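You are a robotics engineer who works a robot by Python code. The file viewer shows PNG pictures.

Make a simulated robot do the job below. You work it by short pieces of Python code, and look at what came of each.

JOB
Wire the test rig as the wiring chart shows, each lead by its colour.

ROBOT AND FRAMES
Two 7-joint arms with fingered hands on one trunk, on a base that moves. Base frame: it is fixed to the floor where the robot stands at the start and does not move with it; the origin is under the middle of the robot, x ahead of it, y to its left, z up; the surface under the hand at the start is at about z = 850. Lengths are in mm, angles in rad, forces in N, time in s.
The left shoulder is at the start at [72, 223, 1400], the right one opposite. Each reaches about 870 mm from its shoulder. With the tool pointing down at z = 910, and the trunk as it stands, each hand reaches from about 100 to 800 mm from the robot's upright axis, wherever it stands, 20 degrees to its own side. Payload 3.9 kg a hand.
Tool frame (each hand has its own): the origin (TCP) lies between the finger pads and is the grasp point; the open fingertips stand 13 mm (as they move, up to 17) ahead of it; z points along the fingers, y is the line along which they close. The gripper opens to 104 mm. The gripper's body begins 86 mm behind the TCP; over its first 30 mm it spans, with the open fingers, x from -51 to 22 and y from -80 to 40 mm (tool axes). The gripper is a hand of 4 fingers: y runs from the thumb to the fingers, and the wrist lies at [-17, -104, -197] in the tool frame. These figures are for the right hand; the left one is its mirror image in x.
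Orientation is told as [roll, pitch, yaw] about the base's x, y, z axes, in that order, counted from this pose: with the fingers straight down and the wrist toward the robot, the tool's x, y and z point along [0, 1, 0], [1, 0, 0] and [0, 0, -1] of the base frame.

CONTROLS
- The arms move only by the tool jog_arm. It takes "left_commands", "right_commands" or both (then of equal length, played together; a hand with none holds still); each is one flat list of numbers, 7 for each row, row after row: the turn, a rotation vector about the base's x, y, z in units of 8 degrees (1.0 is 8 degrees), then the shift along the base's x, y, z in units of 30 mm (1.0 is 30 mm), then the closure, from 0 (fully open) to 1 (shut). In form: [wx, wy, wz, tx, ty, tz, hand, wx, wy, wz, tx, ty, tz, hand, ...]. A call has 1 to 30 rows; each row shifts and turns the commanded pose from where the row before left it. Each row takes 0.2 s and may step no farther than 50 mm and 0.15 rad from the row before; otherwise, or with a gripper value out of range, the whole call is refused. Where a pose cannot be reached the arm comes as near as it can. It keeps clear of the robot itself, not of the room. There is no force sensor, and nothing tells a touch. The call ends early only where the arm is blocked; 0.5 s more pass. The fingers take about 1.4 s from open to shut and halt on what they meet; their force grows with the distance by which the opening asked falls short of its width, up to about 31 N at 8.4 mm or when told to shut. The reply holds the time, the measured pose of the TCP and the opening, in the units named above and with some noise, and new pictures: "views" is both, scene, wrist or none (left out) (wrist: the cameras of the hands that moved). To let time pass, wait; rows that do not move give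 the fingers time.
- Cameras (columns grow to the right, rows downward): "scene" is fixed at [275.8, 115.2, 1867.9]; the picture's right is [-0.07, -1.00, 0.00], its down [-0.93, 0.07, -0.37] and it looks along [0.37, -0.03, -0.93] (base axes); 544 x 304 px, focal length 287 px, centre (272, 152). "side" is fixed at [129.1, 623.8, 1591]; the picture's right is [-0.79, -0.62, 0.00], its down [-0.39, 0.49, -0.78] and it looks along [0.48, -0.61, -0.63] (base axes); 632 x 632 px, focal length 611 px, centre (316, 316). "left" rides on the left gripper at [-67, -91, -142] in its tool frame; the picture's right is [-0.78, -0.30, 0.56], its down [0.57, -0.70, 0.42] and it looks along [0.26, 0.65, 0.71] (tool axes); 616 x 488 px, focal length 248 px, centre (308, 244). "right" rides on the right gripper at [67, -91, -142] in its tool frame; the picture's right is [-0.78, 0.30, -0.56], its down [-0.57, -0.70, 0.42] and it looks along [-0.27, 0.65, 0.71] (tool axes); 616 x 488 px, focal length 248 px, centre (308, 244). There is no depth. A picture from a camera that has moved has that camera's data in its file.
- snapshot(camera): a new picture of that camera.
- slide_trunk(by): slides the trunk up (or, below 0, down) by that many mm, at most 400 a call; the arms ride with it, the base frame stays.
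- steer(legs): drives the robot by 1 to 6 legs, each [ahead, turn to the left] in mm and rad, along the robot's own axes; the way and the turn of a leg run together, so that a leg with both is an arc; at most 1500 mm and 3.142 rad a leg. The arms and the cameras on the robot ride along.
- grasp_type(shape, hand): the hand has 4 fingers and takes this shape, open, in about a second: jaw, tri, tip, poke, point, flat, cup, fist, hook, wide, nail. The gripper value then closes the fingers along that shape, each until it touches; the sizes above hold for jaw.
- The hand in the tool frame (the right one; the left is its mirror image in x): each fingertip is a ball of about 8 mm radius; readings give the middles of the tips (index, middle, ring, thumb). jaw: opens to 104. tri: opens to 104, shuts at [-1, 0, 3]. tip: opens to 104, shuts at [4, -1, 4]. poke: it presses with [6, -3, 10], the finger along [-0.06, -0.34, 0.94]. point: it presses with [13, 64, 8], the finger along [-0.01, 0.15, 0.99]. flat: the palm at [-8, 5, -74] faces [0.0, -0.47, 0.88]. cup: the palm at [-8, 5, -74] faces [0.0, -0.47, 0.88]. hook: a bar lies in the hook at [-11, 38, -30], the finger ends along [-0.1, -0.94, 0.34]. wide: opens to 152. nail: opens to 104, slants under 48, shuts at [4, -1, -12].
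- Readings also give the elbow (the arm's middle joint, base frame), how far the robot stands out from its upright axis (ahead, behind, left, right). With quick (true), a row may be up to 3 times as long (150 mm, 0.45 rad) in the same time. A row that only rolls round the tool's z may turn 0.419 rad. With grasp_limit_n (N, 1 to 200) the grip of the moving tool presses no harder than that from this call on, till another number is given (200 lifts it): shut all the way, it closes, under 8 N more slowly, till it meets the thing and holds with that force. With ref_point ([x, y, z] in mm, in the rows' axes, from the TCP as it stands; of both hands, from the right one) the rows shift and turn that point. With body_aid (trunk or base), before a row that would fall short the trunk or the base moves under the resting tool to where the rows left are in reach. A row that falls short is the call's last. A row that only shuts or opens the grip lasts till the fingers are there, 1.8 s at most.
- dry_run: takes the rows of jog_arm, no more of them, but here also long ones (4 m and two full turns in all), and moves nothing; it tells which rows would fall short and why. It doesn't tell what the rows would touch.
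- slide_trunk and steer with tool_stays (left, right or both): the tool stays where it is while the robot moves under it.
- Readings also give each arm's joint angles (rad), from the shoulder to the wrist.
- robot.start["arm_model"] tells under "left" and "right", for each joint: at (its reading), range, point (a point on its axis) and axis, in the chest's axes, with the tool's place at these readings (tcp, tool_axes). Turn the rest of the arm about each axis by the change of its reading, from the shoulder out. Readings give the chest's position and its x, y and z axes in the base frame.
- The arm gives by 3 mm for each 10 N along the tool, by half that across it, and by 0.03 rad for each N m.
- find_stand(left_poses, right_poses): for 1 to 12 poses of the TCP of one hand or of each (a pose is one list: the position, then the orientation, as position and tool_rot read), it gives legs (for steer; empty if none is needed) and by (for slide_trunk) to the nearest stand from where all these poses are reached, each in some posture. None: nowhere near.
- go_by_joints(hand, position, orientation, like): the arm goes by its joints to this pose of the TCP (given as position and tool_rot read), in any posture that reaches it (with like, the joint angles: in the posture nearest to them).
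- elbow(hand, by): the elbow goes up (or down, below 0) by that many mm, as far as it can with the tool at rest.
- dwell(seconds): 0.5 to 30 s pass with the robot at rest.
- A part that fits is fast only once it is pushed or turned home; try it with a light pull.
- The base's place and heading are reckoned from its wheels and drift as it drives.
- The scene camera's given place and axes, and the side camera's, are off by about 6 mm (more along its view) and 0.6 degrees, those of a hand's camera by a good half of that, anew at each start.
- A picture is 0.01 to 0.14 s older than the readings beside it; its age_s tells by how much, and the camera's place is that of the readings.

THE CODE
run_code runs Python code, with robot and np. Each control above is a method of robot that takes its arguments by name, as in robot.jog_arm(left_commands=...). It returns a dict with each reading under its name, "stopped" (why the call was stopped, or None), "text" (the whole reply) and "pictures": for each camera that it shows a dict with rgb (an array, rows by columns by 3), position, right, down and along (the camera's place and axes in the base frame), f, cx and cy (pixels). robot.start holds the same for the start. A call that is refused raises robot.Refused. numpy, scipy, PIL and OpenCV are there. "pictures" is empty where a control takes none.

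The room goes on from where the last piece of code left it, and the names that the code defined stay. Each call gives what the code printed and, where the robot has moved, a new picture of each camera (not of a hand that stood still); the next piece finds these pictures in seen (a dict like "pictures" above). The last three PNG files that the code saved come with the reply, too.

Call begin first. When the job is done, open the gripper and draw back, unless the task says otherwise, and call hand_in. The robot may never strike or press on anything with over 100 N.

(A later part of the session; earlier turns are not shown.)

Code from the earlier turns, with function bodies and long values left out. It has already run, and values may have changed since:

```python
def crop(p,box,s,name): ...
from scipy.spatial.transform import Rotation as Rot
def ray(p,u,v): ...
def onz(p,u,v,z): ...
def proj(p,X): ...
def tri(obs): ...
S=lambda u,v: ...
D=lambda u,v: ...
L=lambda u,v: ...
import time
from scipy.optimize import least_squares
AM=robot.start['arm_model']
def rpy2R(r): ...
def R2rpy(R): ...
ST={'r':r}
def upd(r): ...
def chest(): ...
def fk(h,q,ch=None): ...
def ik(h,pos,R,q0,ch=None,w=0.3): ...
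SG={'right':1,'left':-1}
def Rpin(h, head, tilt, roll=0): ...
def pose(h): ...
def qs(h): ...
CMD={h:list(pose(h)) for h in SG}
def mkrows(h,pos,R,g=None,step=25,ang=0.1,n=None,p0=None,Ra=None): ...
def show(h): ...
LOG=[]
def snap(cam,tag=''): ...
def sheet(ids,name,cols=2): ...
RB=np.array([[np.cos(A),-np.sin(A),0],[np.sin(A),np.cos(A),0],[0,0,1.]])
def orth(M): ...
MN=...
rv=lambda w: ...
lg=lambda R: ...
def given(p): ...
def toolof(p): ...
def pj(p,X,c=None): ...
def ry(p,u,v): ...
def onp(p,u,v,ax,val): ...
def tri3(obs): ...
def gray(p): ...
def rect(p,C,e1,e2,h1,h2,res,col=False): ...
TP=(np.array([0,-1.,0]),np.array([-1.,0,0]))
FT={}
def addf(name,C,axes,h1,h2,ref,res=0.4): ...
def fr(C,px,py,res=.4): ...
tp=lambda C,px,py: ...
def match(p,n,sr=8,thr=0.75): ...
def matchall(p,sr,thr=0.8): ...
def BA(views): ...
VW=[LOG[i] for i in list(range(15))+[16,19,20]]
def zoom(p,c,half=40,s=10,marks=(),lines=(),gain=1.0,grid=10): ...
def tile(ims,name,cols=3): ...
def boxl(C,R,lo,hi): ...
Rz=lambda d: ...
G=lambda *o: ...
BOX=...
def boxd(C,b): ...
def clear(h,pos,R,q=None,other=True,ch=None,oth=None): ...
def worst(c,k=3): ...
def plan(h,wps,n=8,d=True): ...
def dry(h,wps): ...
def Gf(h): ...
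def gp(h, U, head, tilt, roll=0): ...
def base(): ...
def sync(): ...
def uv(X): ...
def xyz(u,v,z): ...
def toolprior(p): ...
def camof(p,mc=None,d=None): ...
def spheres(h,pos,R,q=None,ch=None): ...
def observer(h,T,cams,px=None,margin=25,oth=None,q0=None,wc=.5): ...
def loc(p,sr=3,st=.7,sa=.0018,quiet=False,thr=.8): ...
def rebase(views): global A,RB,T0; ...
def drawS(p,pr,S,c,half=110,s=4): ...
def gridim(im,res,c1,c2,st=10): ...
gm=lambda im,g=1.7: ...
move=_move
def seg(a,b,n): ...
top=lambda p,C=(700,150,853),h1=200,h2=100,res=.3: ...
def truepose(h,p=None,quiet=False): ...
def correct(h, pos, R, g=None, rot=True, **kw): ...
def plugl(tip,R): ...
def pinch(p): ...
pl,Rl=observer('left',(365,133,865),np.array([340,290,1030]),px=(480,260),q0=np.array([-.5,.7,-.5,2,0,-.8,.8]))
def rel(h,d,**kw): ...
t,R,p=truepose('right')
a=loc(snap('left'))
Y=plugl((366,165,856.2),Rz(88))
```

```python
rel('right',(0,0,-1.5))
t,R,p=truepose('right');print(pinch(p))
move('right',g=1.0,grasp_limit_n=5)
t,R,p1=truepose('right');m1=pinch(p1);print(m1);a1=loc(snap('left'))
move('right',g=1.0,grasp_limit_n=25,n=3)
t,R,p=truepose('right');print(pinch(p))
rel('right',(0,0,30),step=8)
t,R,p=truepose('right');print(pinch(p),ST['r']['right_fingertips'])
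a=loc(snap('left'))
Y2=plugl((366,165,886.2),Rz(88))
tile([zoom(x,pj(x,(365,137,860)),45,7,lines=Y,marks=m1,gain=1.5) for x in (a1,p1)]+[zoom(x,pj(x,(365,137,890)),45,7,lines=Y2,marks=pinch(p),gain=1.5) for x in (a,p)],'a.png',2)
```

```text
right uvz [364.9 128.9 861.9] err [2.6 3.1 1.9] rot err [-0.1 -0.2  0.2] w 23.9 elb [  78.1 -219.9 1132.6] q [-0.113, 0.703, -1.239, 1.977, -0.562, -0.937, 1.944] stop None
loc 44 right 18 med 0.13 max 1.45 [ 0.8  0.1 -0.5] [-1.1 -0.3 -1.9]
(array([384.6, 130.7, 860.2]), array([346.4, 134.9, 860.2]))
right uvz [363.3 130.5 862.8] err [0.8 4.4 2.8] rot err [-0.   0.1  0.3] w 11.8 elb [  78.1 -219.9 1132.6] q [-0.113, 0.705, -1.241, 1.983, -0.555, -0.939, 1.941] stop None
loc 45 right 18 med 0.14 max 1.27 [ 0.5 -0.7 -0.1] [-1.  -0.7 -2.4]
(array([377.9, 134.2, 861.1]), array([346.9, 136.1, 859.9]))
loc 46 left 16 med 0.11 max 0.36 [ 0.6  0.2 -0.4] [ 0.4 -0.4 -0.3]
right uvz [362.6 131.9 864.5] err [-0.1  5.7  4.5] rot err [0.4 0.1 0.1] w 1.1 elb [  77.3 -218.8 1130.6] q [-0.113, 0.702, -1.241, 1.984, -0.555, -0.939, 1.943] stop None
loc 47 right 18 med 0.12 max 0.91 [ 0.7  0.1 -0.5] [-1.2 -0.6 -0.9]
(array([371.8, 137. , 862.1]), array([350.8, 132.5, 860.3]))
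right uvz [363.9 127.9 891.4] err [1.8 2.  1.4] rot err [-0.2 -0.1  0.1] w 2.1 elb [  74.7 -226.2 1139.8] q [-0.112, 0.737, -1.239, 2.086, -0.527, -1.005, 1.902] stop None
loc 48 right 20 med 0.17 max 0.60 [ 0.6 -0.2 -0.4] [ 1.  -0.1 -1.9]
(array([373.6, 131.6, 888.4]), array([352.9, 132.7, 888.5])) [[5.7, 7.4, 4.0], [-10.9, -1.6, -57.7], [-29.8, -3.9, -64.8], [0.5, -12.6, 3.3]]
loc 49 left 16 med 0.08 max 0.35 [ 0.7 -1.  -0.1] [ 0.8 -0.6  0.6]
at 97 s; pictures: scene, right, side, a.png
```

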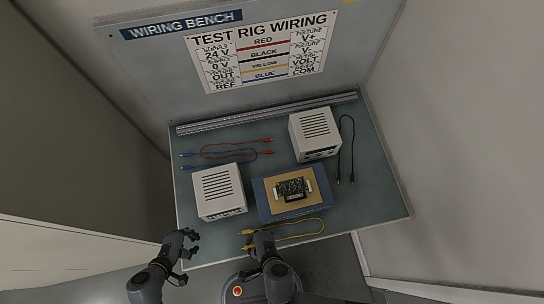

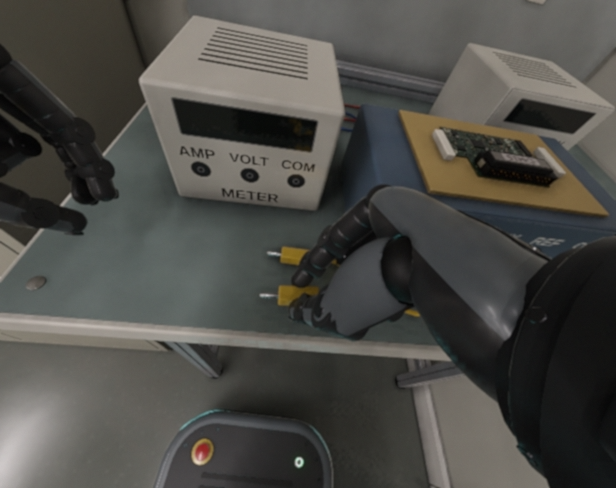

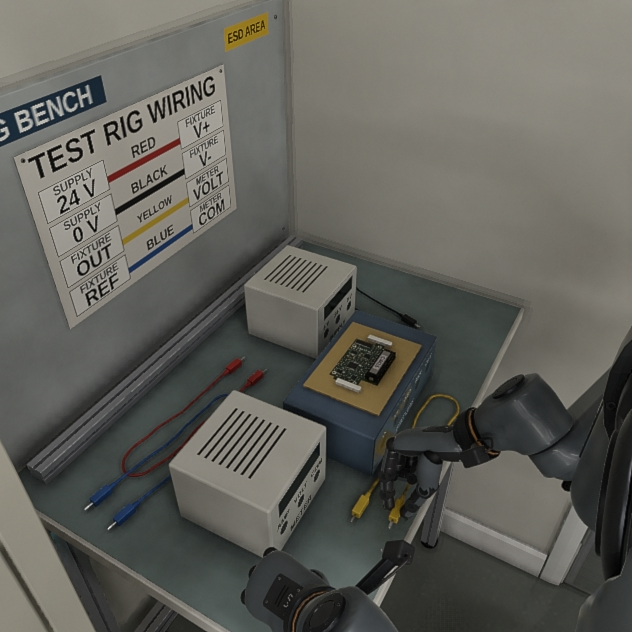

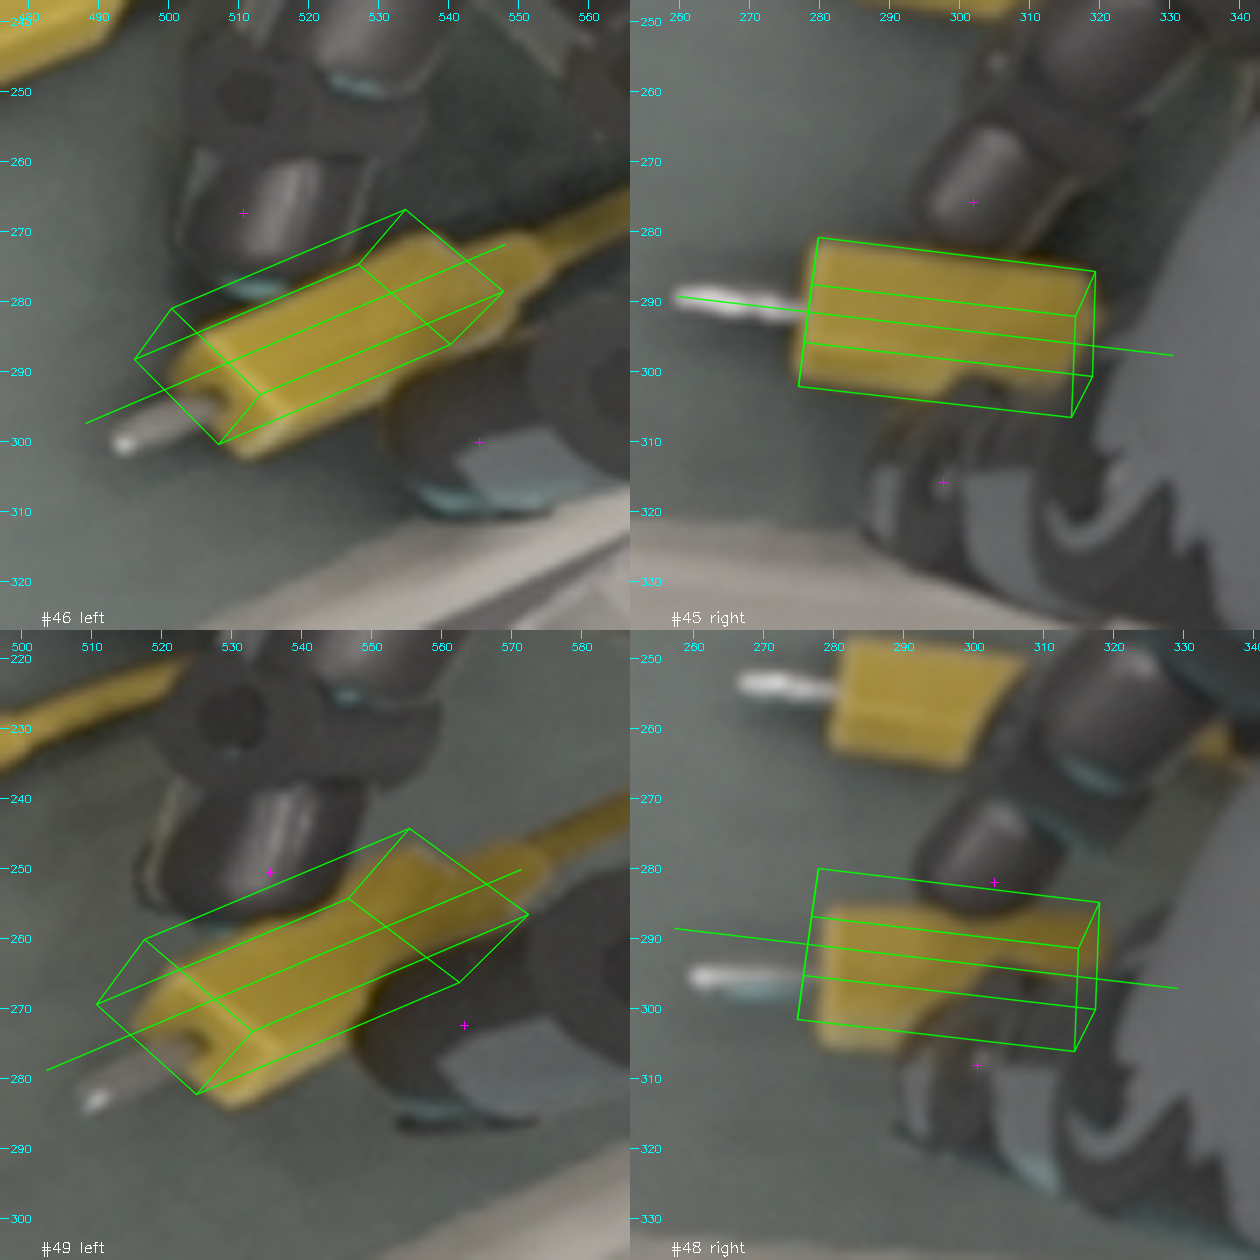

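```python
PT={'tip':(0,0,0),'base':(-14,0,0),'rel':(-54,0,0)}
for a_,x in(('f',-14.3),('r',-43.7)):
    for b_,y in(('l',5.7),('r',-5.7)):
        for c_,z in(('t',5.7),('b',-5.7)): PT[a_+b_+c_]=(x,y,z)
def fitplug(obs,tip,R,sa=.2):
    def f(x):
        Rr=R@rv(x[3:]);return np.r_[np.concatenate([(pj(p,tip+x[:3]+Rr@PT[k])-[u,v])/(.4 if k in('tip','base') else .7) for p,k,u,v in obs]),x[:3]/20,x[3:]/sa]
    s=least_squares(f,np.zeros(6));x=s.x;t=tip+x[:3];Rr=R@rv(x[3:])
    e=Rot.from_matrix(Rr).as_euler('xyz',degrees=True)
    print('plug tip',t,'roll,pitch(down+),yaw',e,'res',[np.round(pj(p,t+Rr@PT[k])-[u,v],1).tolist() for p,k,u,v in obs]);return t,Rr
a=LOG[49];p=LOG[48]
Z=lambda x0,y0,s:(lambda x,y:(x0+x/s,y0+y/s))
ca=np.round(pj(a,(365,137,890)))-45;cp=np.round(pj(p,(365,137,890)))-45;print(ca,cp)
za=Z(ca[0],ca[1]-90,7);zp=Z(cp[0]-90,cp[1]-90,7)
obs=[(a,'tip',*za(93,1103)),(a,'frb',*za(135,1020)),(a,'frt',*za(187,972)),(a,'flt',*za(278,1060)),(a,'flb',*za(232,1108)),(a,'rrt',*za(402,843)),(p,'tip',*zp(690,977)),(p,'frt',*zp(822,907)),(p,'flb',*zp(818,1048))]
t,R=fitplug(obs,np.array([366,165,886.]),Rz(88))
print([R.T@(x-t) for x in pinch(p)])
tile([zoom(x,pj(x,(365,140,890)),42,9,lines=plugl(t,R),marks=pinch(p),gain=1.5) for x in (a,p)],'a.png',2)
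```

```text
[497. 216.] [251. 246.]
plug tip [361.7 163.  884.1] roll,pitch(down+),yaw [-3.4 -0.5 94.2] res [[-0.1, 0.3], [-1.3, 0.8], [-1.0, -0.4], [1.9, -0.6], [-0.4, 0.3], [0.7, -0.4], [-0.3, -0.1], [1.2, 0.1], [0.3, -0.0]]
[array([-32.1,  -9.8,   4. ]), array([-29.5,  10.7,   5.4])]
at 97 s; pictures: a.png
```

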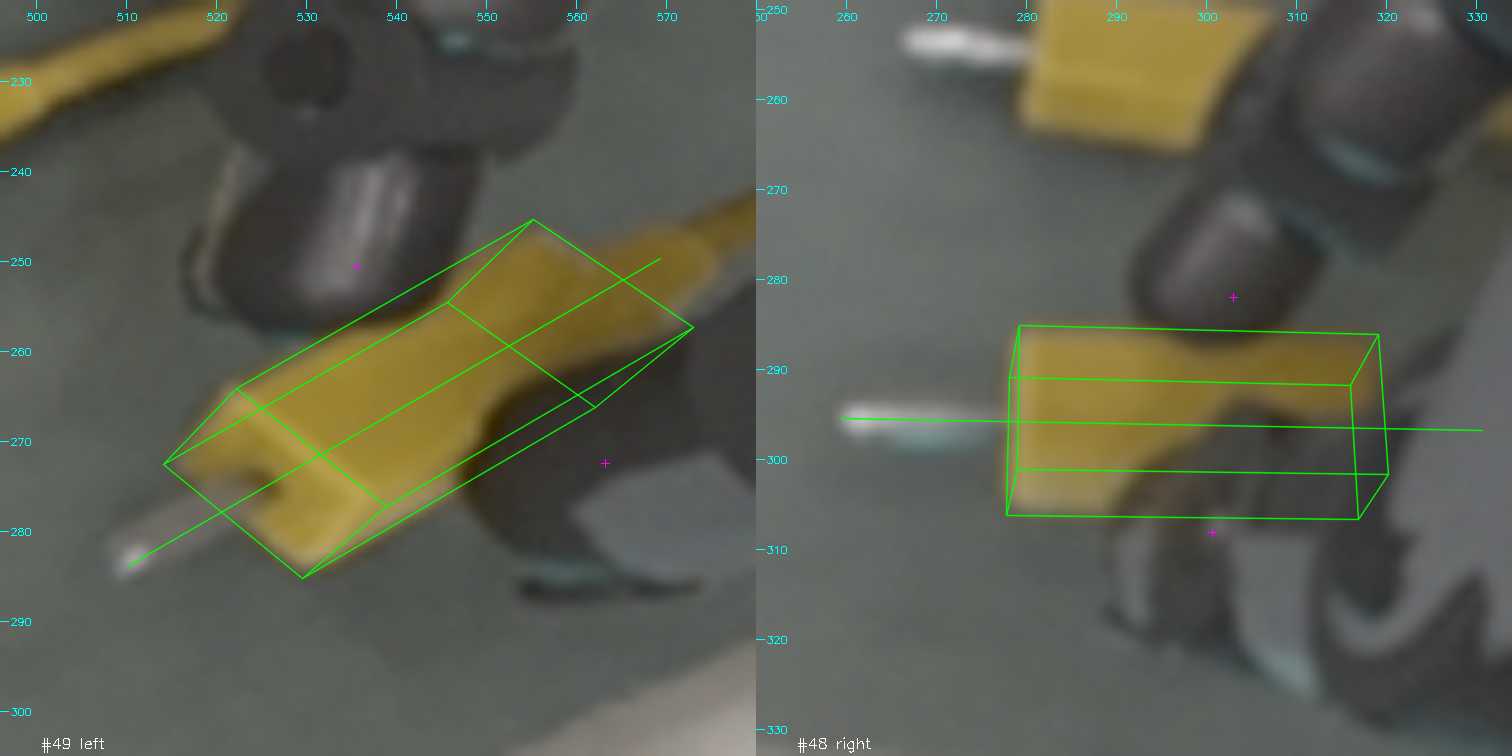

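```python
PG={}
def setPG(p,t,R):
    tt,Rt=toolof(p);PG[p['cam']]=(Rt.T@(t-tt),Rt.T@R)
def plugof(p):
    tt,Rt=toolof(p);a,b=PG[p['cam']];return tt+Rt@a,Rt@b
def pq(h,tip,R):
    a,b=PG[h];Rt=R@b.T;return xyz(*(np.array(tip,float)-Rt@a)),RB@Rt
Rp=lambda yaw,pitch=0,roll=0:Rot.from_euler('xyz',[roll,pitch,yaw],degrees=True).as_matrix()
setPG(p,t,R)
W=[pq('right',(385,60,930),Rp(60)),pq('right',(400,-60,925),Rp(20)),pq('right',(405,-135,900),Rp(.55))]
plan('right',W)
for w in W: move('right',*w,step=15)
p=loc(snap('right'));t,R=plugof(p);print(t)
tile([zoom(p,pj(p,t+R@[-20,0,0]),42,9,lines=plugl(t,R),marks=pinch(p),gain=1.5)],'a.png',1)
```

```text
right q [-0.33, 0.74, -1.03, 2.28, -0.55, -1.36, 2.15] e 0.0 elb [  18.2 -222.3 1150.8] min clear [(16.9, 'fix', 6), (17.9, 'low', 1), (31.6, 'pcb', 6)]
right q [-0.45, 0.56, -0.79, 2.22, -0.56, -1.63, 2.47] e 0.0 elb [ -12.5 -176.  1135.8] min clear [(28.8, 'fix', 3), (39.4, 'pcb', 6), (58.9, 'low', 1)]
right q [-0.45, 0.46, -0.62, 2.1, -0.48, -1.69, 2.62] e 0.0 elb [  -7.3 -154.4 1123.6] min clear [(39.2, 'low', 2), (42.1, 'fix', 1), (46.2, 'table', 0)]
every row is in reach
right uvz [369.9  31.1 937.1] err [1.8 2.8 0.6] rot err [ 0.2 -0.1 -0.1] w 2.1 elb [  20.5 -220.7 1148.7] q [-0.321, 0.733, -1.033, 2.279, -0.546, -1.367, 2.149] stop None
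right uvz [367.3 -70.5 932. ] err [0.3 2.5 0.5] rot err [ 0.2  0.2 -0. ] w 2.9 elb [  -9.3 -178.4 1132.5] q [-0.445, 0.56, -0.801, 2.224, -0.55, -1.642, 2.48] stop None
right uvz [ 372.1 -134.2  907.3] err [2.6 2.2 0.8] rot err [-0.1  0.1  0.1] w 3.2 elb [  -7.3 -143.1 1119.1] q [-0.456, 0.408, -0.602, 2.087, -0.515, -1.679, 2.578] stop None
loc 50 right 1 med 0.05 max 0.05 [-0.   0.9 -0.4] [-0.2  0.2  0.4]
[ 407.3 -132.2  900.3]
at 102 s; pictures: scene, right, side, a.png
```

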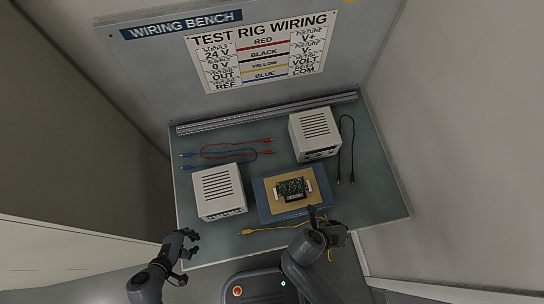

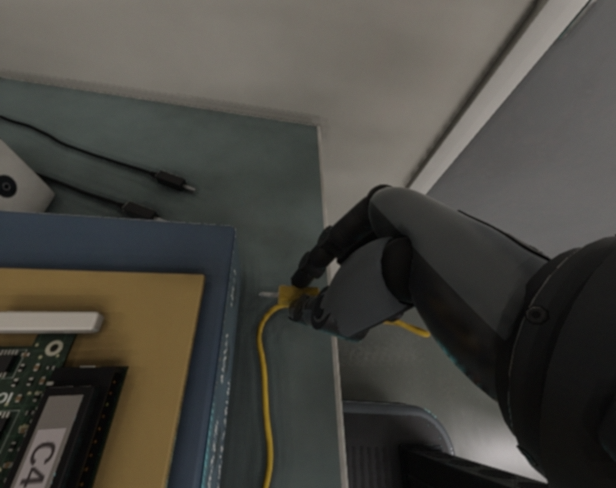

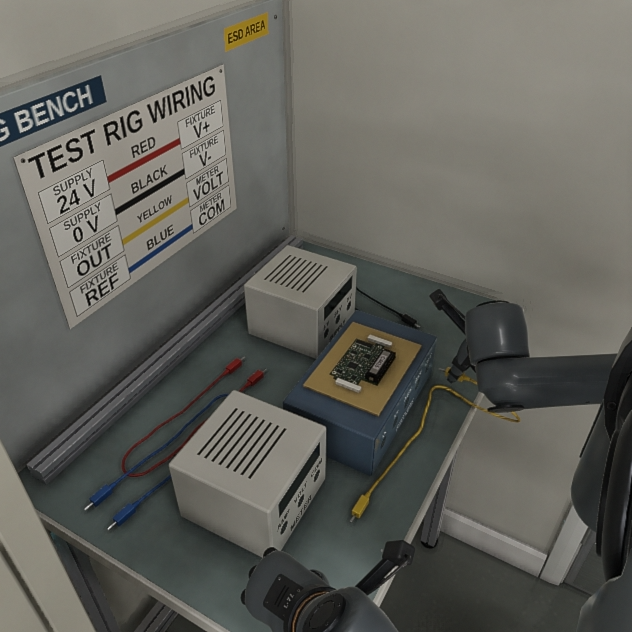

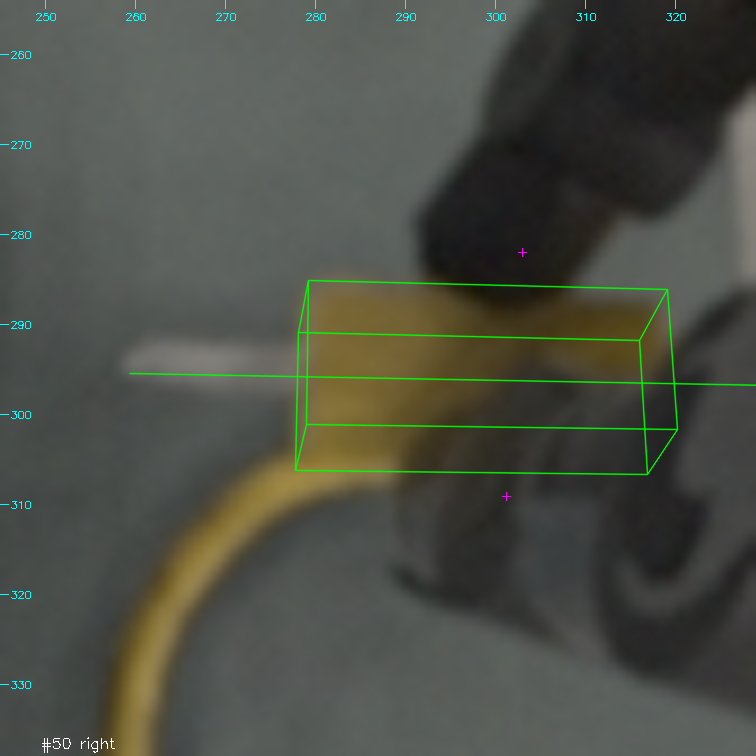

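```python
for c in [(310,20,980),(290,40,1040),(260,0,1000)]:
    pl,Rl=observer('left',(420,-135,892),np.array(c),px=(500,200),q0=np.array([-.5,.5,-.8,2,-.5,-.8,1.2]),margin=22)
```

```text
obs left cam [289.   43.8 999.1] px [784.8 -21.4] tcp [409.5 119.3 886.4] q [-0.33, 0.16, -1.06, 1.68, -1.12, -1.12, 1.47] [(20.3, 'fix', 7), (21.5, 'table', 1), (34.0, 'met', 6)]
obs left cam [ 280.6   53.9 1041.6] px [636.2  80.8] tcp [374.1 109.7 896.4] q [-0.44, 0.14, -1.04, 1.85, -0.9, -1.1, 1.31] [(21.3, 'arm', 38), (21.3, 'fix', 6), (21.7, 'low', 1)]
obs left cam [ 241.1    0.5 1001.9] px [579.4  43.1] tcp [368.2  84.5 903.3] q [-0.34, 0.08, -1.19, 1.61, -1.26, -1.28, 1.46] [(21.2, 'fix', 6), (21.5, 'arm', 38), (21.6, 'low', 1)]
at 102 s; pictures: none, as the robot has not moved
```

```python
BOX.pop('low',None)
def bodyd(C):
    cp,cR=chest();Y=(C-uv(cp))@(RB.T@cR)
    col=boxd(Y,(np.zeros(3),np.eye(3),(-150,-80,-1200),(60,80,100)));ch=boxd(Y,(np.zeros(3),np.eye(3),(-150,-130,-200),(130,130,100)))
    return np.minimum(col,ch)
def obs2(h,T,dirn,dist=170,n=14,margin=22,oth=None,seed=0,zmin=0,wq=3):
    m,M=MN[h];rg=np.array(AM[h]['range']);rs=np.random.RandomState(seed);T=np.array(T,float);dirn=np.array(dirn,float)/np.linalg.norm(dirn)
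    o='left' if h=='right' else 'right';oth=oth or spheres(o,*CMD[o],qs(o));qc=qs(h);out=[]
    def f(q,full=False):
        p,R,pts=fk(h,q);c=uv(p+R@m);Y=(T-c)@(RB.T@R@M);Yn=Y/np.linalg.norm(Y)
        ang=np.degrees([np.arctan2(-SG[h]*Yn[0],Yn[2]),np.arcsin(Yn[1])])
        C,r=spheres(h,p,R,q)
        cl=np.concatenate([np.minimum(v-margin,0) for v in clear(h,p,R,q,oth=oth).values()]+[np.minimum(bodyd(C)-r-20,0)])
        d=c-T;L=np.linalg.norm(d)
        S=T+d*np.linspace(.25,.95,6)[:,None];los=np.minimum((np.linalg.norm(S[:,None]-oth[0][None],axis=2)-oth[1]).min(1)-5,0)
        lb=np.concatenate([np.minimum(boxd(S,BOX[k])-2,0) for k in('fix','met','sup')])
        res=np.r_[(d/L-dirn)*25,(L-dist)*.12,max(0,8-ang[0]),max(0,ang[0]-38),max(0,abs(ang[1])-26),cl*2,los,lb*2,(q-qc)*wq,np.maximum(np.abs(q-rg.mean(1))-(np.ptp(rg,axis=1)/2-.3),0)*60,min(0,uv(p)[2]-zmin)]
        return (p,R,c,np.array([308,244])+247.6*Y[:2]/Y[2]) if full else res
    for i in range(n):
        q0=np.clip(qc+(rs.randn(7)*[.4,.4,.5,.3,1,.6,1.2] if i else 0),rg[:,0]+.1,rg[:,1]-.1)
        s=least_squares(f,q0,bounds=(rg[:,0]+.05,rg[:,1]-.05),max_nfev=35);out.append((s.cost,s.x))
    out.sort(key=lambda a:a[0]);res=[];last=-1
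    for c_,q in out:
        if abs(c_-last)<.5: continue
        last=c_;p,R,c,u=f(q,True);res.append((p,R,q))
        print(len(res)-1,'cost %.0f'%c_,'cam',c.round(),'px',u.round(),'tcp',uv(p).round(),'toolz',RB.T@R[:,2],'q',q.round(2).tolist(),worst(clear(h,p,R,q,oth=oth)))
        if len(res)>=4:break
    return res
t0=time.time();O=obs2('left',(420,-135,892),(-.55,.8,.25));print(time.time()-t0)
```

```text
0 cost 22 cam [333.  25. 950.] px [506.  85.] tcp [ 260. -110.  853.] toolz [-0.3 -0.9  0.1] q [0.02, 0.14, -1.3, 1.44, 0.78, -0.33, 1.87] [(21.9, 'table', 10), (65.3, 'arm', 38), (68.6, 'fix', 38)]
1 cost 46 cam [319.  59. 960.] px [509. 155.] tcp [479. -17. 997.] toolz [ 0.8 -0.3 -0.4] q [0.15, 0.35, -1.13, 1.56, -1.87, -0.49, 1.51] [(21.8, 'pcb', 12), (22.1, 'arm', 10), (42.8, 'fix', 12)]
2 cost 49 cam [338.  48. 982.] px [505.  86.] tcp [509. -13. 995.] toolz [ 0.8 -0.1 -0.5] q [0.36, 0.34, -1.34, 1.59, -1.16, -0.75, 0.96] [(21.9, 'arm', 36), (22.1, 'pcb', 1), (43.1, 'fix', 1)]
3 cost 64 cam [319.  59. 995.] px [498. 148.] tcp [487.  -9. 996.] toolz [ 0.8 -0.2 -0.6] q [0.46, 0.44, -1.45, 1.68, -1.08, -0.78, 1.13] [(21.5, 'arm', 10), (21.9, 'pcb', 1), (42.9, 'fix', 1)]
4.708928346633911
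at 102 s; pictures: none, as the robot has not moved
```

```python
upd(robot.grasp_type(shape='tip',hand='left'));move('left',g=0.88)
pl,Rl,_=O[1]
W=[(xyz(400,290,1040),CMD['left'][1]),(xyz(*(uv(pl)+[-20,170,70])),Rl),(xyz(*(uv(pl)+[0,20,15])),Rl),(pl,Rl)]
plan('left',W)
```

```text
left uvz [410.  297.6 904.1] err [-1.6 -2.7 -0.9] rot err [-0.1 -0.3 -0. ] w 10.7 elb [ 129.1  642.5 1236.2] q [-0.253, 1.15, -0.941, 2.154, -0.452, -0.541, 1.829] stop None
left q [1.4, 1.64, -2.55, 2.49, -0.73, -0.66, 2.66] e 14.4 elb [ 267.1  649.4 1432.5] min clear [(37.5, 'met', 6), (61.0, 'table', 1), (101.6, 'cab', 40)]
left q [1.37, 0.78, -2.46, 2.11, -1.12, -1.52, 1.8] e 0.0 elb [ 434.3  492.5 1348.7] min clear [(-49.3, 'cab', 40), (83.7, 'met', 1), (121.8, 'arm', 10)]
left q [1.22, 0.34, -2.21, 1.69, -0.87, -1.41, 1.74] e 0.0 elb [ 435.5  383.  1269.1] min clear [(-53.8, 'cab', 40), (33.1, 'arm', 32), (36.8, 'pcb', 12)]
left q [1.19, 0.27, -2.2, 1.59, -0.85, -1.4, 1.75] e 0.0 elb [ 428.6  365.8 1254.8] min clear [(15.6, 'cab', 40), (21.8, 'pcb', 12), (22.1, 'arm', 10)]
left hand would fall short: row 2, 3 (row 2: joint 4 at its end (1 is at the shoulder); short by 33.0 mm and 0.0 rad; another posture of the arm reaches the last pose; with body_aid the robot looks for a place from which the rows are in reach)
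at 108 s; pictures: scene, side
```

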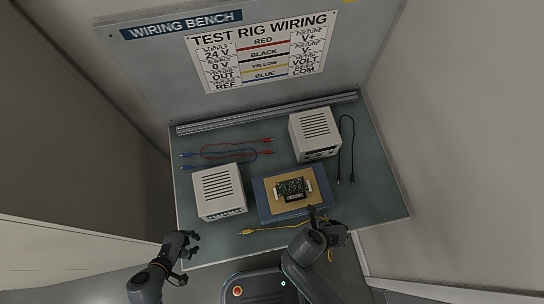

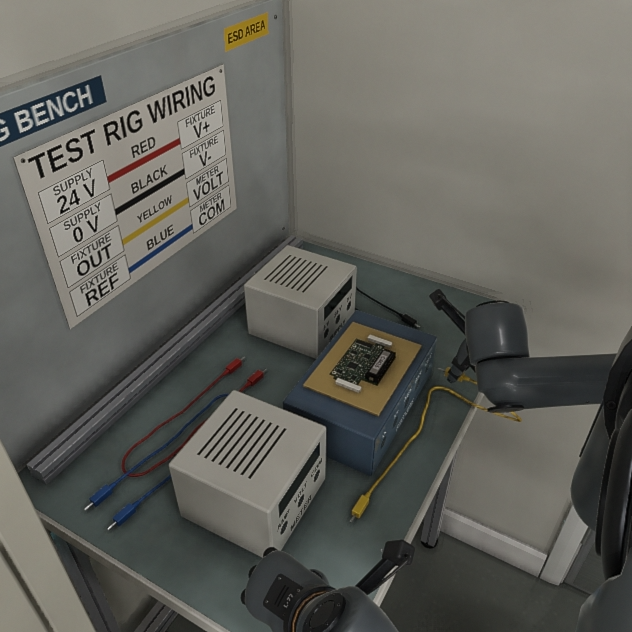

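```python
def jplan(h,qg,N=7,margin=30,qi=None):
    q0=qs(h);rg=np.array(AM[h]['range']);o='left' if h=='right' else 'right';oth=spheres(o,*CMD[o],qs(o))
    def cl(q):
        p,R,_=fk(h,q);C,r=spheres(h,p,R,q);c=clear(h,p,R,q,oth=oth);c['body']=bodyd(C)-r;return c
    Q=np.array([q0+(qg-q0)*i/(N+1) for i in range(N+2)]) if qi is None else np.array([np.interp(np.linspace(0,2,N+2),[0,1,2],[q0[j],qi[j],qg[j]]) for j in range(7)]).T
    def pen(q): return np.r_[[np.minimum(v-margin,0).sum()*.3 for v in cl(q).values()],np.maximum(np.abs(q-rg.mean(1))-(np.ptp(rg,axis=1)/2-.2),0)*60]
    def f(x):
        Q[1:-1]=x.reshape(N,7);return np.r_[np.concatenate([pen(q) for q in Q[1:-1]]),np.diff(Q,axis=0).ravel()*8,np.diff(Q,2,axis=0).ravel()*15]
    k=len(pen(q0));Sp=np.zeros((len(f(Q[1:-1].ravel())),N*7),bool)
    for i in range(N): Sp[i*k:(i+1)*k,i*7:i*7+7]=1
    for i in range(N+1):
        for j in range(7):
            for m in(i-1,i):
                if 0<=m<N: Sp[N*k+i*7+j,m*7+j]=1
    for i in range(N):
        for j in range(7):
            for m in(i-1,i,i+1):
                if 0<=m<N: Sp[N*k+(N+1)*7+i*7+j,m*7+j]=1
    s=least_squares(f,Q[1:-1].ravel().copy(),jac_sparsity=Sp,max_nfev=60);Q[1:-1]=s.x.reshape(N,7)
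    for i in range(N+1):
        W={}
        for a in(.25,.5,.75,1):
            for k_,v in cl(Q[i]+(Q[i+1]-Q[i])*a).items(): W[k_]=np.minimum(W.get(k_,1e9),v)
        p,R,pts=fk(h,Q[i+1]);print(' ',uv(p).round(),'elb',uv(pts[3]).round(),worst(W,2))
    dry(h,[fk(h,q)[:2] for q in Q[1:]])
    return Q.copy()
def jmove(h,Q,tol=70):
    for q in Q[1:]:
        p,R,pts=fk(h,q);move(h,p,R,quiet=True)
        e=np.linalg.norm(pts[3]-ST['r'][h+'_elbow'])
        if e>tol:
            dz=pts[3][2]-ST['r'][h+'_elbow'][2];print('elbow off by',round(e),'dz',round(dz))
            if abs(dz)>10: upd(robot.elbow(hand=h,by=float(dz)))
            e=np.linalg.norm(pts[3]-ST['r'][h+'_elbow'])
            if e>1.6*tol: show(h);raise RuntimeError('elbow off')
    show(h)
Q=jplan('left',O[1][2],qi=ik('left',xyz(400,150,1010),Rl,O[1][2])[0])
```

```text
[404. 242. 910.] elb [ 127.  623. 1204.] [(25.1, 'met', 6), (43.8, 'table', 1)]
  [405. 190. 926.] elb [ 131.  602. 1176.] [(29.1, 'met', 29), (50.4, 'table', 1)]
  [416. 143. 949.] elb [ 140.  578. 1152.] [(26.6, 'met', 29), (44.9, 'fix', 0)]
  [433. 104. 972.] elb [ 154.  553. 1132.] [(30.7, 'fix', 1), (31.5, 'met', 29)]
  [451.  69. 992.] elb [ 171.  526. 1117.] [(28.5, 'fix', 1), (33.7, 'pcb', 1)]
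  [ 466.   37. 1006.] elb [ 188.  500. 1106.] [(27.9, 'pcb', 1), (40.2, 'fix', 1)]
  [ 475.    9. 1006.] elb [ 202.  476. 1099.] [(29.7, 'pcb', 1), (38.3, 'arm', 32)]
  [480. -17. 997.] elb [ 215.  452. 1095.] [(21.7, 'pcb', 12), (21.8, 'arm', 10)]
every row is in reach
at 108 s; pictures: scene, side
```

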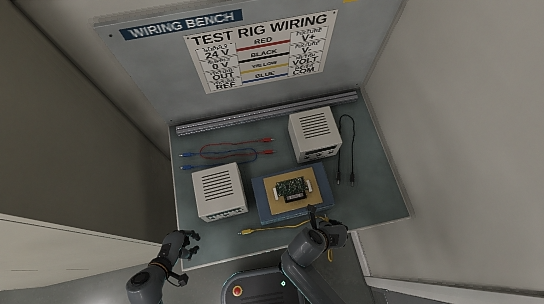

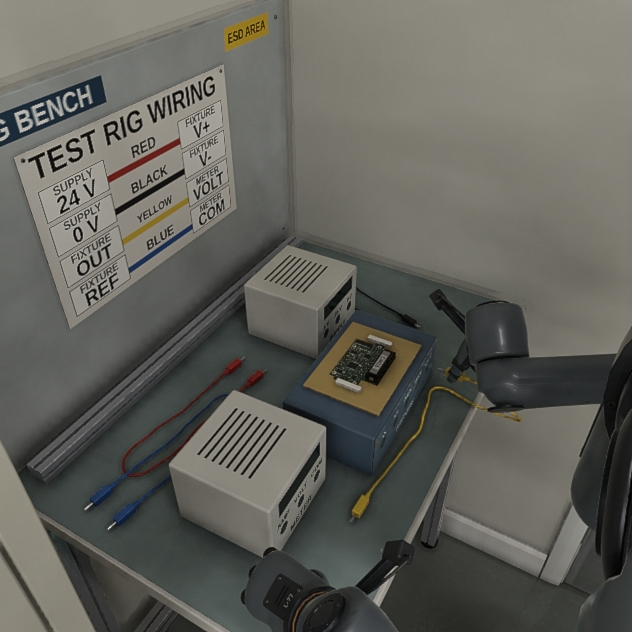

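```python
jmove('left',Q[:-2])
a=loc(snap('left'));p=loc(snap('right'));t,R=plugof(p)
SK={n:FT[k]['X'].copy() for n,k in {'V-':'f_V-','V+':'f_V+','REF':'f_REF','OUT':'f_OUT','VOLT':'m_VOLT','COM':'m_COM','24V':'s_24V','0V':'s_0V'}.items()}
tile([zoom(x,pj(x,t+R@[-8,0,0]),42,9,lines=plugl(t,R),marks=[SK['OUT']],gain=1.5) for x in (a,p)],'a.png',2)
```

```text
left uvz [ 465.    36.1 1005.5] err [-0.4 -1.9 -2.1] rot err [-0.1 -0.2 -0.3] w 10.5 elb [ 190.   501.1 1107.3] q [0.066, 0.511, -1.129, 1.784, -1.527, -0.511, 1.6] stop None
loc 51 left 13 med 0.13 max 1.40 [0.1 0.4 0.1] [ 0.1 -0.2  0.5]
loc 52 right 1 med 0.05 max 0.05 [-0.1  1.  -0.5] [-0.2  0.2  0.4]
at 114 s; pictures: scene, left, side, a.png
```

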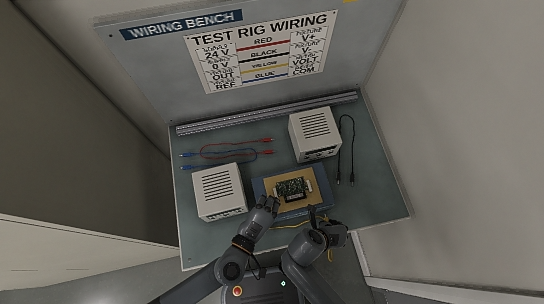

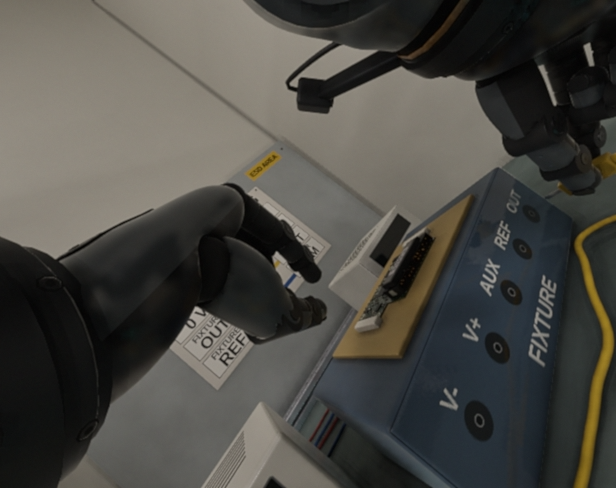

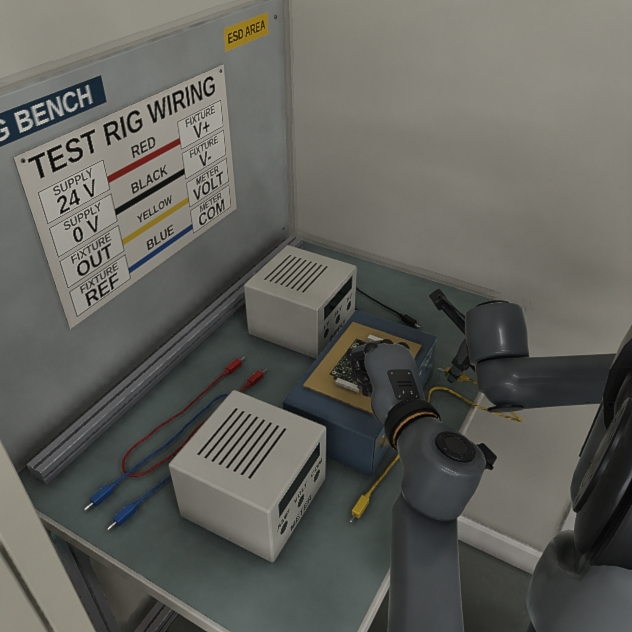

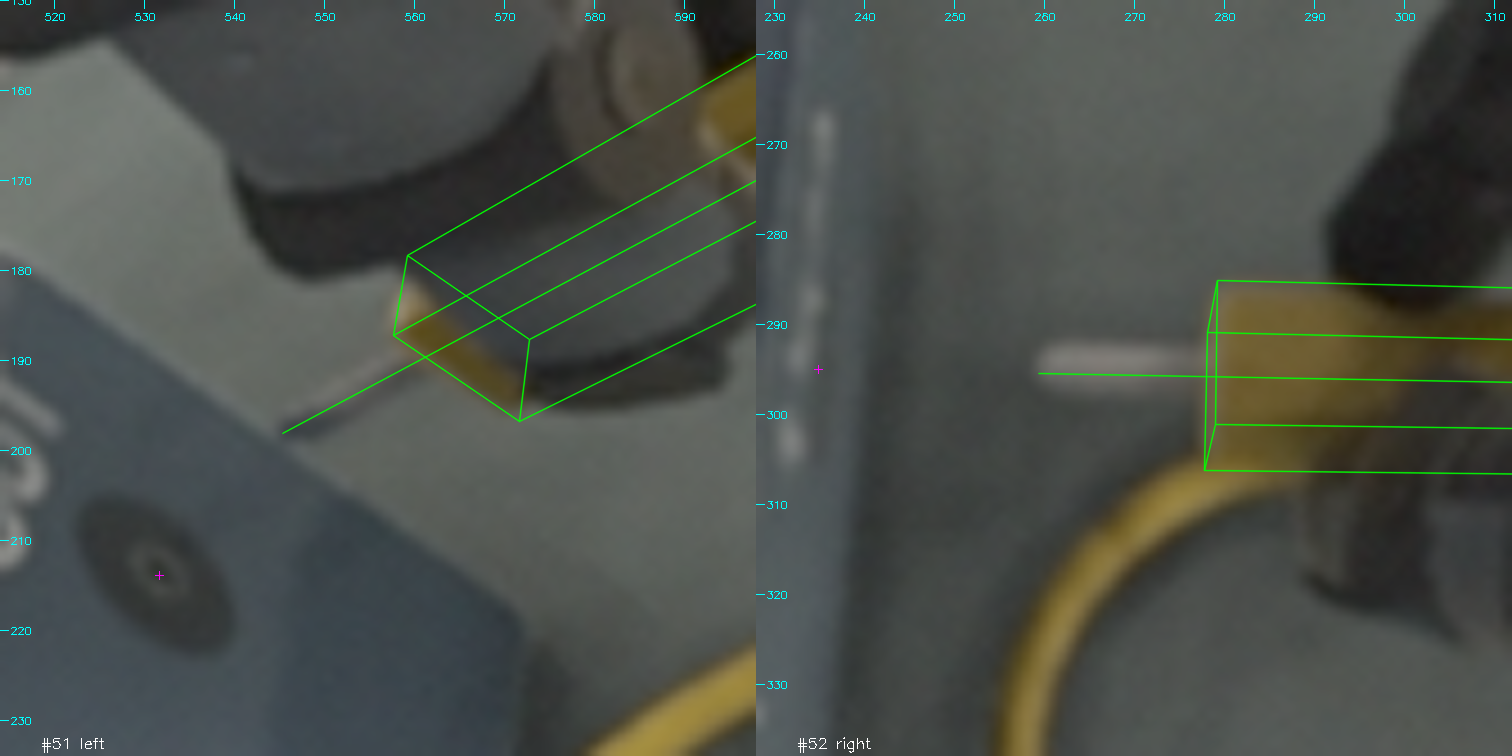

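```python
C=(500,-43,942.4)
tile([gridim(gm(rect(LOG[i],C,*TP,100,75,.25,True)[0],1.3),.25,43,-500,20) for i in (35,37,36,52)],'a.png',2)
```

```text
at 114 s; pictures: a.png
```

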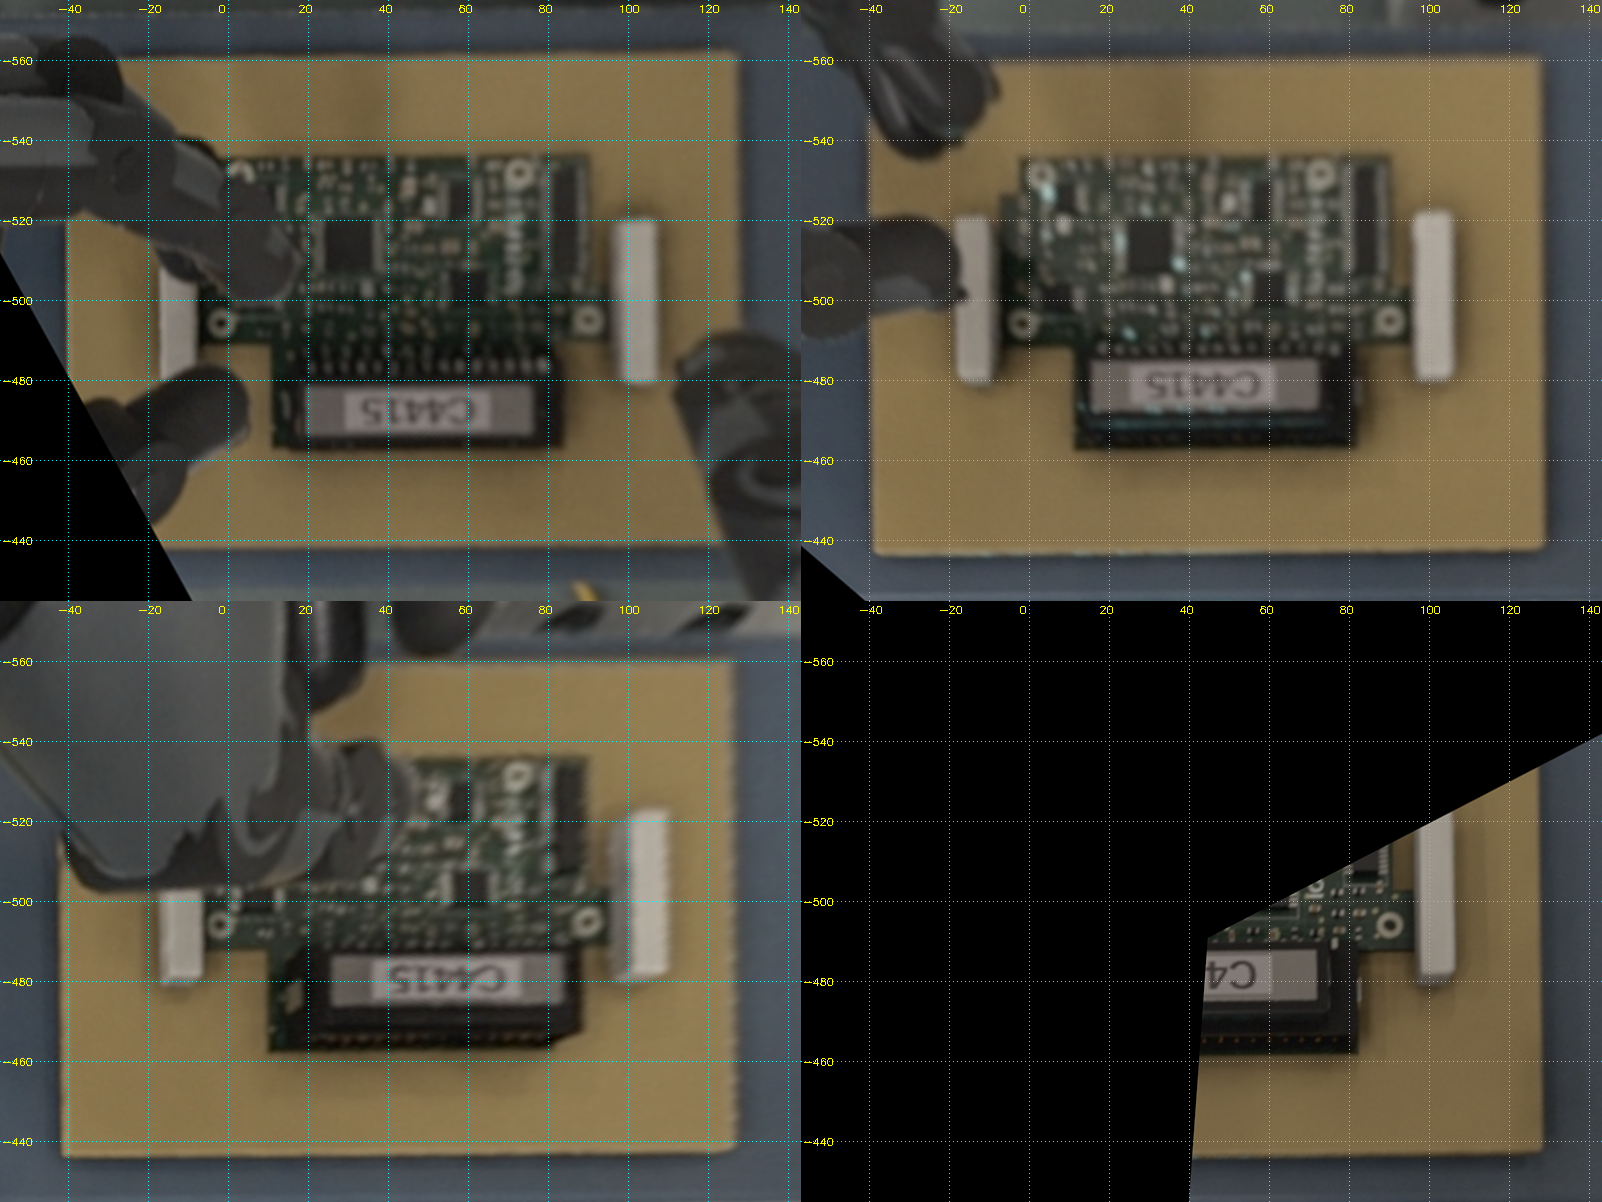

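```python
for n,(u,v) in dict(r0=(494.5,1.7),r1=(495,-90),r2=(532,-73),r3=(531.5,-3)).items(): addf('f_'+n,(u,v,942.4),TP,5,5,37,res=.25)
for n,v in dict(la=-30,lb=-57).items():
    X=onp(LOG[37],*pj(LOG[37],(478.5,v,942.4)),2,953);addf('f_'+n,X,TP,8,6,37,res=.25)
VW2=VW+[LOG[i] for i in (25,27,30,31,32,34,35,36,37,38,39,40,42,43,48,49,51,52)]
for p in VW2:
    matchall(p,3)
t0=time.time();BA(VW2);print(time.time()-t0)
for n in FT:
    if n[0] in 'fms' and n[2]!='l' or n in('f_la','f_lb'): print(n,FT[n]['X'],sum(n in p['obs'] for p in VW2),end=' | ')
```

```text
0 scene 17 med 0.04 max 0.16 [ 0. -0. -0.] [-0. -0. -0.]
1 right 26 med 0.09 max 0.32 [ 0.3 -0.3 -0.1] [-0.3  0.2  0.5]
2 left 34 med 0.09 max 0.28 [-0.7 -0.5  0.3] [-0.3 -0.2 -0.5]
3 side 30 med 0.04 max 0.68 [ 0. -0.  0.] [-0. -0.  0.]
4 right 22 med 0.10 max 0.26 [ 0.4 -0.5  0.8] [-0.3 -1.   0.3]
5 right 9 med 0.05 max 0.15 [ 0.4 -0.4 -0. ] [-0.6 -0.1 -0.7]
6 left 19 med 0.07 max 0.35 [-0.   0.6  0.4] [ 1.1 -0.6 -0.1]
7 left 32 med 0.08 max 0.42 [ 0.2 -0.2 -0. ] [ 0.2 -0.1  0.9]
8 left 19 med 0.03 max 0.34 [-0.1  0.3 -0.2] [-0.8  0.2  1. ]
9 left 12 med 0.07 max 0.49 [-0.8 -0.4 -0.4] [-0.2  0.4 -1. ]
10 left 15 med 0.07 max 0.22 [-0.  -0.1 -0.1] [-1.  -0.1 -0.5]
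11 left 14 med 0.08 max 0.17 [-0.1  0.4 -0.1] [-0.2 -0.2  0. ]
12 left 19 med 0.06 max 0.59 [-0.2  0.3  0.1] [ 0.   0.  -0.8]
13 right 3 med 0.09 max 0.16 [-0.1 -0.1 -0.3] [-0.2  0.3 -0.2]
14 right 10 med 0.08 max 0.12 [-0.1 -0.7 -0.2] [-0.8  0.1  0.2]
16 right 12 med 0.09 max 0.14 [-0.5  0.3 -0.2] [ 0.3 -0.   0.7]
19 side 39 med 0.05 max 0.65 [-0.  0. -0.] [0. 0. 0.]
20 scene 19 med 0.04 max 0.15 [-0.  0. -0.] [0. 0. 0.]
25 left 19 med 0.09 max 0.35 [-0.2  0.5 -0. ] [0.3 0.  0.4]
27 left 20 med 0.08 max 0.46 [ 0.3 -0.4 -0.1] [-0.6  0.2  0.4]
30 left 22 med 0.09 max 0.49 [ 0.5 -0.5  0.3] [-1.1 -0.6  1. ]
31 left 13 med 0.07 max 0.30 [-0.1 -0.2 -0.4] [ 1.1 -0.  -0.8]
32 right 14 med 0.11 max 0.37 [-0.1  0.6  0.7] [0.1 0.3 0.4]
34 left 26 med 0.07 max 0.79 [-0.3  0.1 -0.4] [ 0.1  0.5 -0.1]
35 right 13 med 0.12 max 0.93 [0.4 0.3 0.1] [-0.7 -0.8 -0. ]
36 left 29 med 0.08 max 0.80 [-0.2  0.4 -0.2] [0.2 0.4 0.5]
37 right 20 med 0.05 max 0.24 [ 0.3 -0.2  0.4] [-0.2  0.4  0.1]
38 right 7 med 0.03 max 0.08 [ 0.  -0.   0.2] [-0.3  0.5 -0.4]
39 right 6 med 0.03 max 0.08 [-0.5 -0.  -0.6] [ 0.2  0.6 -0.7]
40 right 18 med 0.06 max 0.20 [-0.2  0.2  0.2] [-0.6 -0.3  0.2]
42 right 18 med 0.08 max 0.87 [ 0.4  0.3 -0.3] [-0.4  0.6 -0.1]
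43 left 17 med 0.07 max 0.19 [0.5 0.2 0.1] [-0.1 -0.9 -0.9]
48 right 21 med 0.09 max 0.29 [ 0.3  0.1 -0.2] [ 1.3  0.1 -0.6]
49 left 16 med 0.06 max 0.20 [ 0.3 -0.7 -0.1] [ 0.6 -0.3  0.6]
51 left 15 med 0.06 max 0.85 [ 0.1 -0.   0.2] [1.  0.3 0.4]
52 right 3 med 0.11 max 0.42 [-0.   0.9  0.2] [ 0.5 -0.2 -0.6]
left [-2.9 -2.7 -2.3] [0.21, 0.05, -0.22]
right [ 2.1 -2.7 -3.2] [-0.11, 0.11, 0.16]
side [ 3.2 -0.9  2.9] [0.01, 0.02, 0.18]
scene [-2.  -5.  -5.6] [0.55, 0.12, 0.1]
12.242745161056519
f_V- [423.7  45.1 892.3] 8 | f_V+ [423.9   0.  892.4] 5 | f_AUX [424.5 -44.9 892.1] 4 | f_REF [424.8 -90.  892.1] 4 | f_OUT [ 425.3 -135.1  891.8] 2 | f_FIX [424.4 -23.2 865.2] 4 | f_URE [424.8 -67.3 865.1] 3 | m_AMP [477.4 233.  892.5] 15 | m_VOLT [478.7 188.  892.3] 15 | m_COM [479.9 142.7 892.8] 19 | m_MET [478.7 187.9 865.4] 9 | m_d0 [477.1 241.6 955.5] 15 | m_d1 [480.1 133.5 955.2] 16 | m_d2 [480.2 133.3 927.3] 17 | m_d3 [477.4 241.6 927.9] 15 | s_5V [ 612.8 -129.7  892.2] 10 | s_24V [ 613.3 -174.5  891.6] 10 | s_0V [ 613.3 -219.7  892.3] 9 | s_PLY [ 612.9 -190.5  865.8] 5 | s_d0 [ 613.6 -229.   954.8] 12 | s_d1 [ 613.9 -229.2  927.3] 13 | m_t0 [599.1 233.7 965.7] 14 | m_t1 [600.7 148.2 965.6] 17 | m_t2 [529.9 146.1 965.6] 17 | m_t3 [527.5 231.8 965.7] 15 | s_t1 [ 735.  -216.3  965.4] 14 | s_t2 [ 662.7 -217.3  965.4] 14 | s_t0 [ 734.4 -132.   965.4] 13 | s_t3 [ 662.4 -132.5  965.4] 14 | f_b1 [ 563.2 -130.4  940.2] 12 | f_b2 [ 438.5 -130.9  940.1] 11 | f_b0 [562.3  40.6 940.3] 14 | f_b3 [437.4  39.2 939.5] 20 | f_p0 [523.6  -9.4 942.6] 10 | f_p1 [523.5 -69.1 942.6] 7 | f_r0 [494.4   1.7 942.4] 7 | f_r1 [494.9 -90.3 942.1] 9 | f_r2 [532.2 -73.2 941.8] 12 | f_r3 [531.8  -2.9 941.9] 4 | f_la [474.2 -31.9 956. ] 9 | f_lb [474.  -57.5 956.1] 10 |
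at 114 s; pictures: none, as the robot has not moved
```

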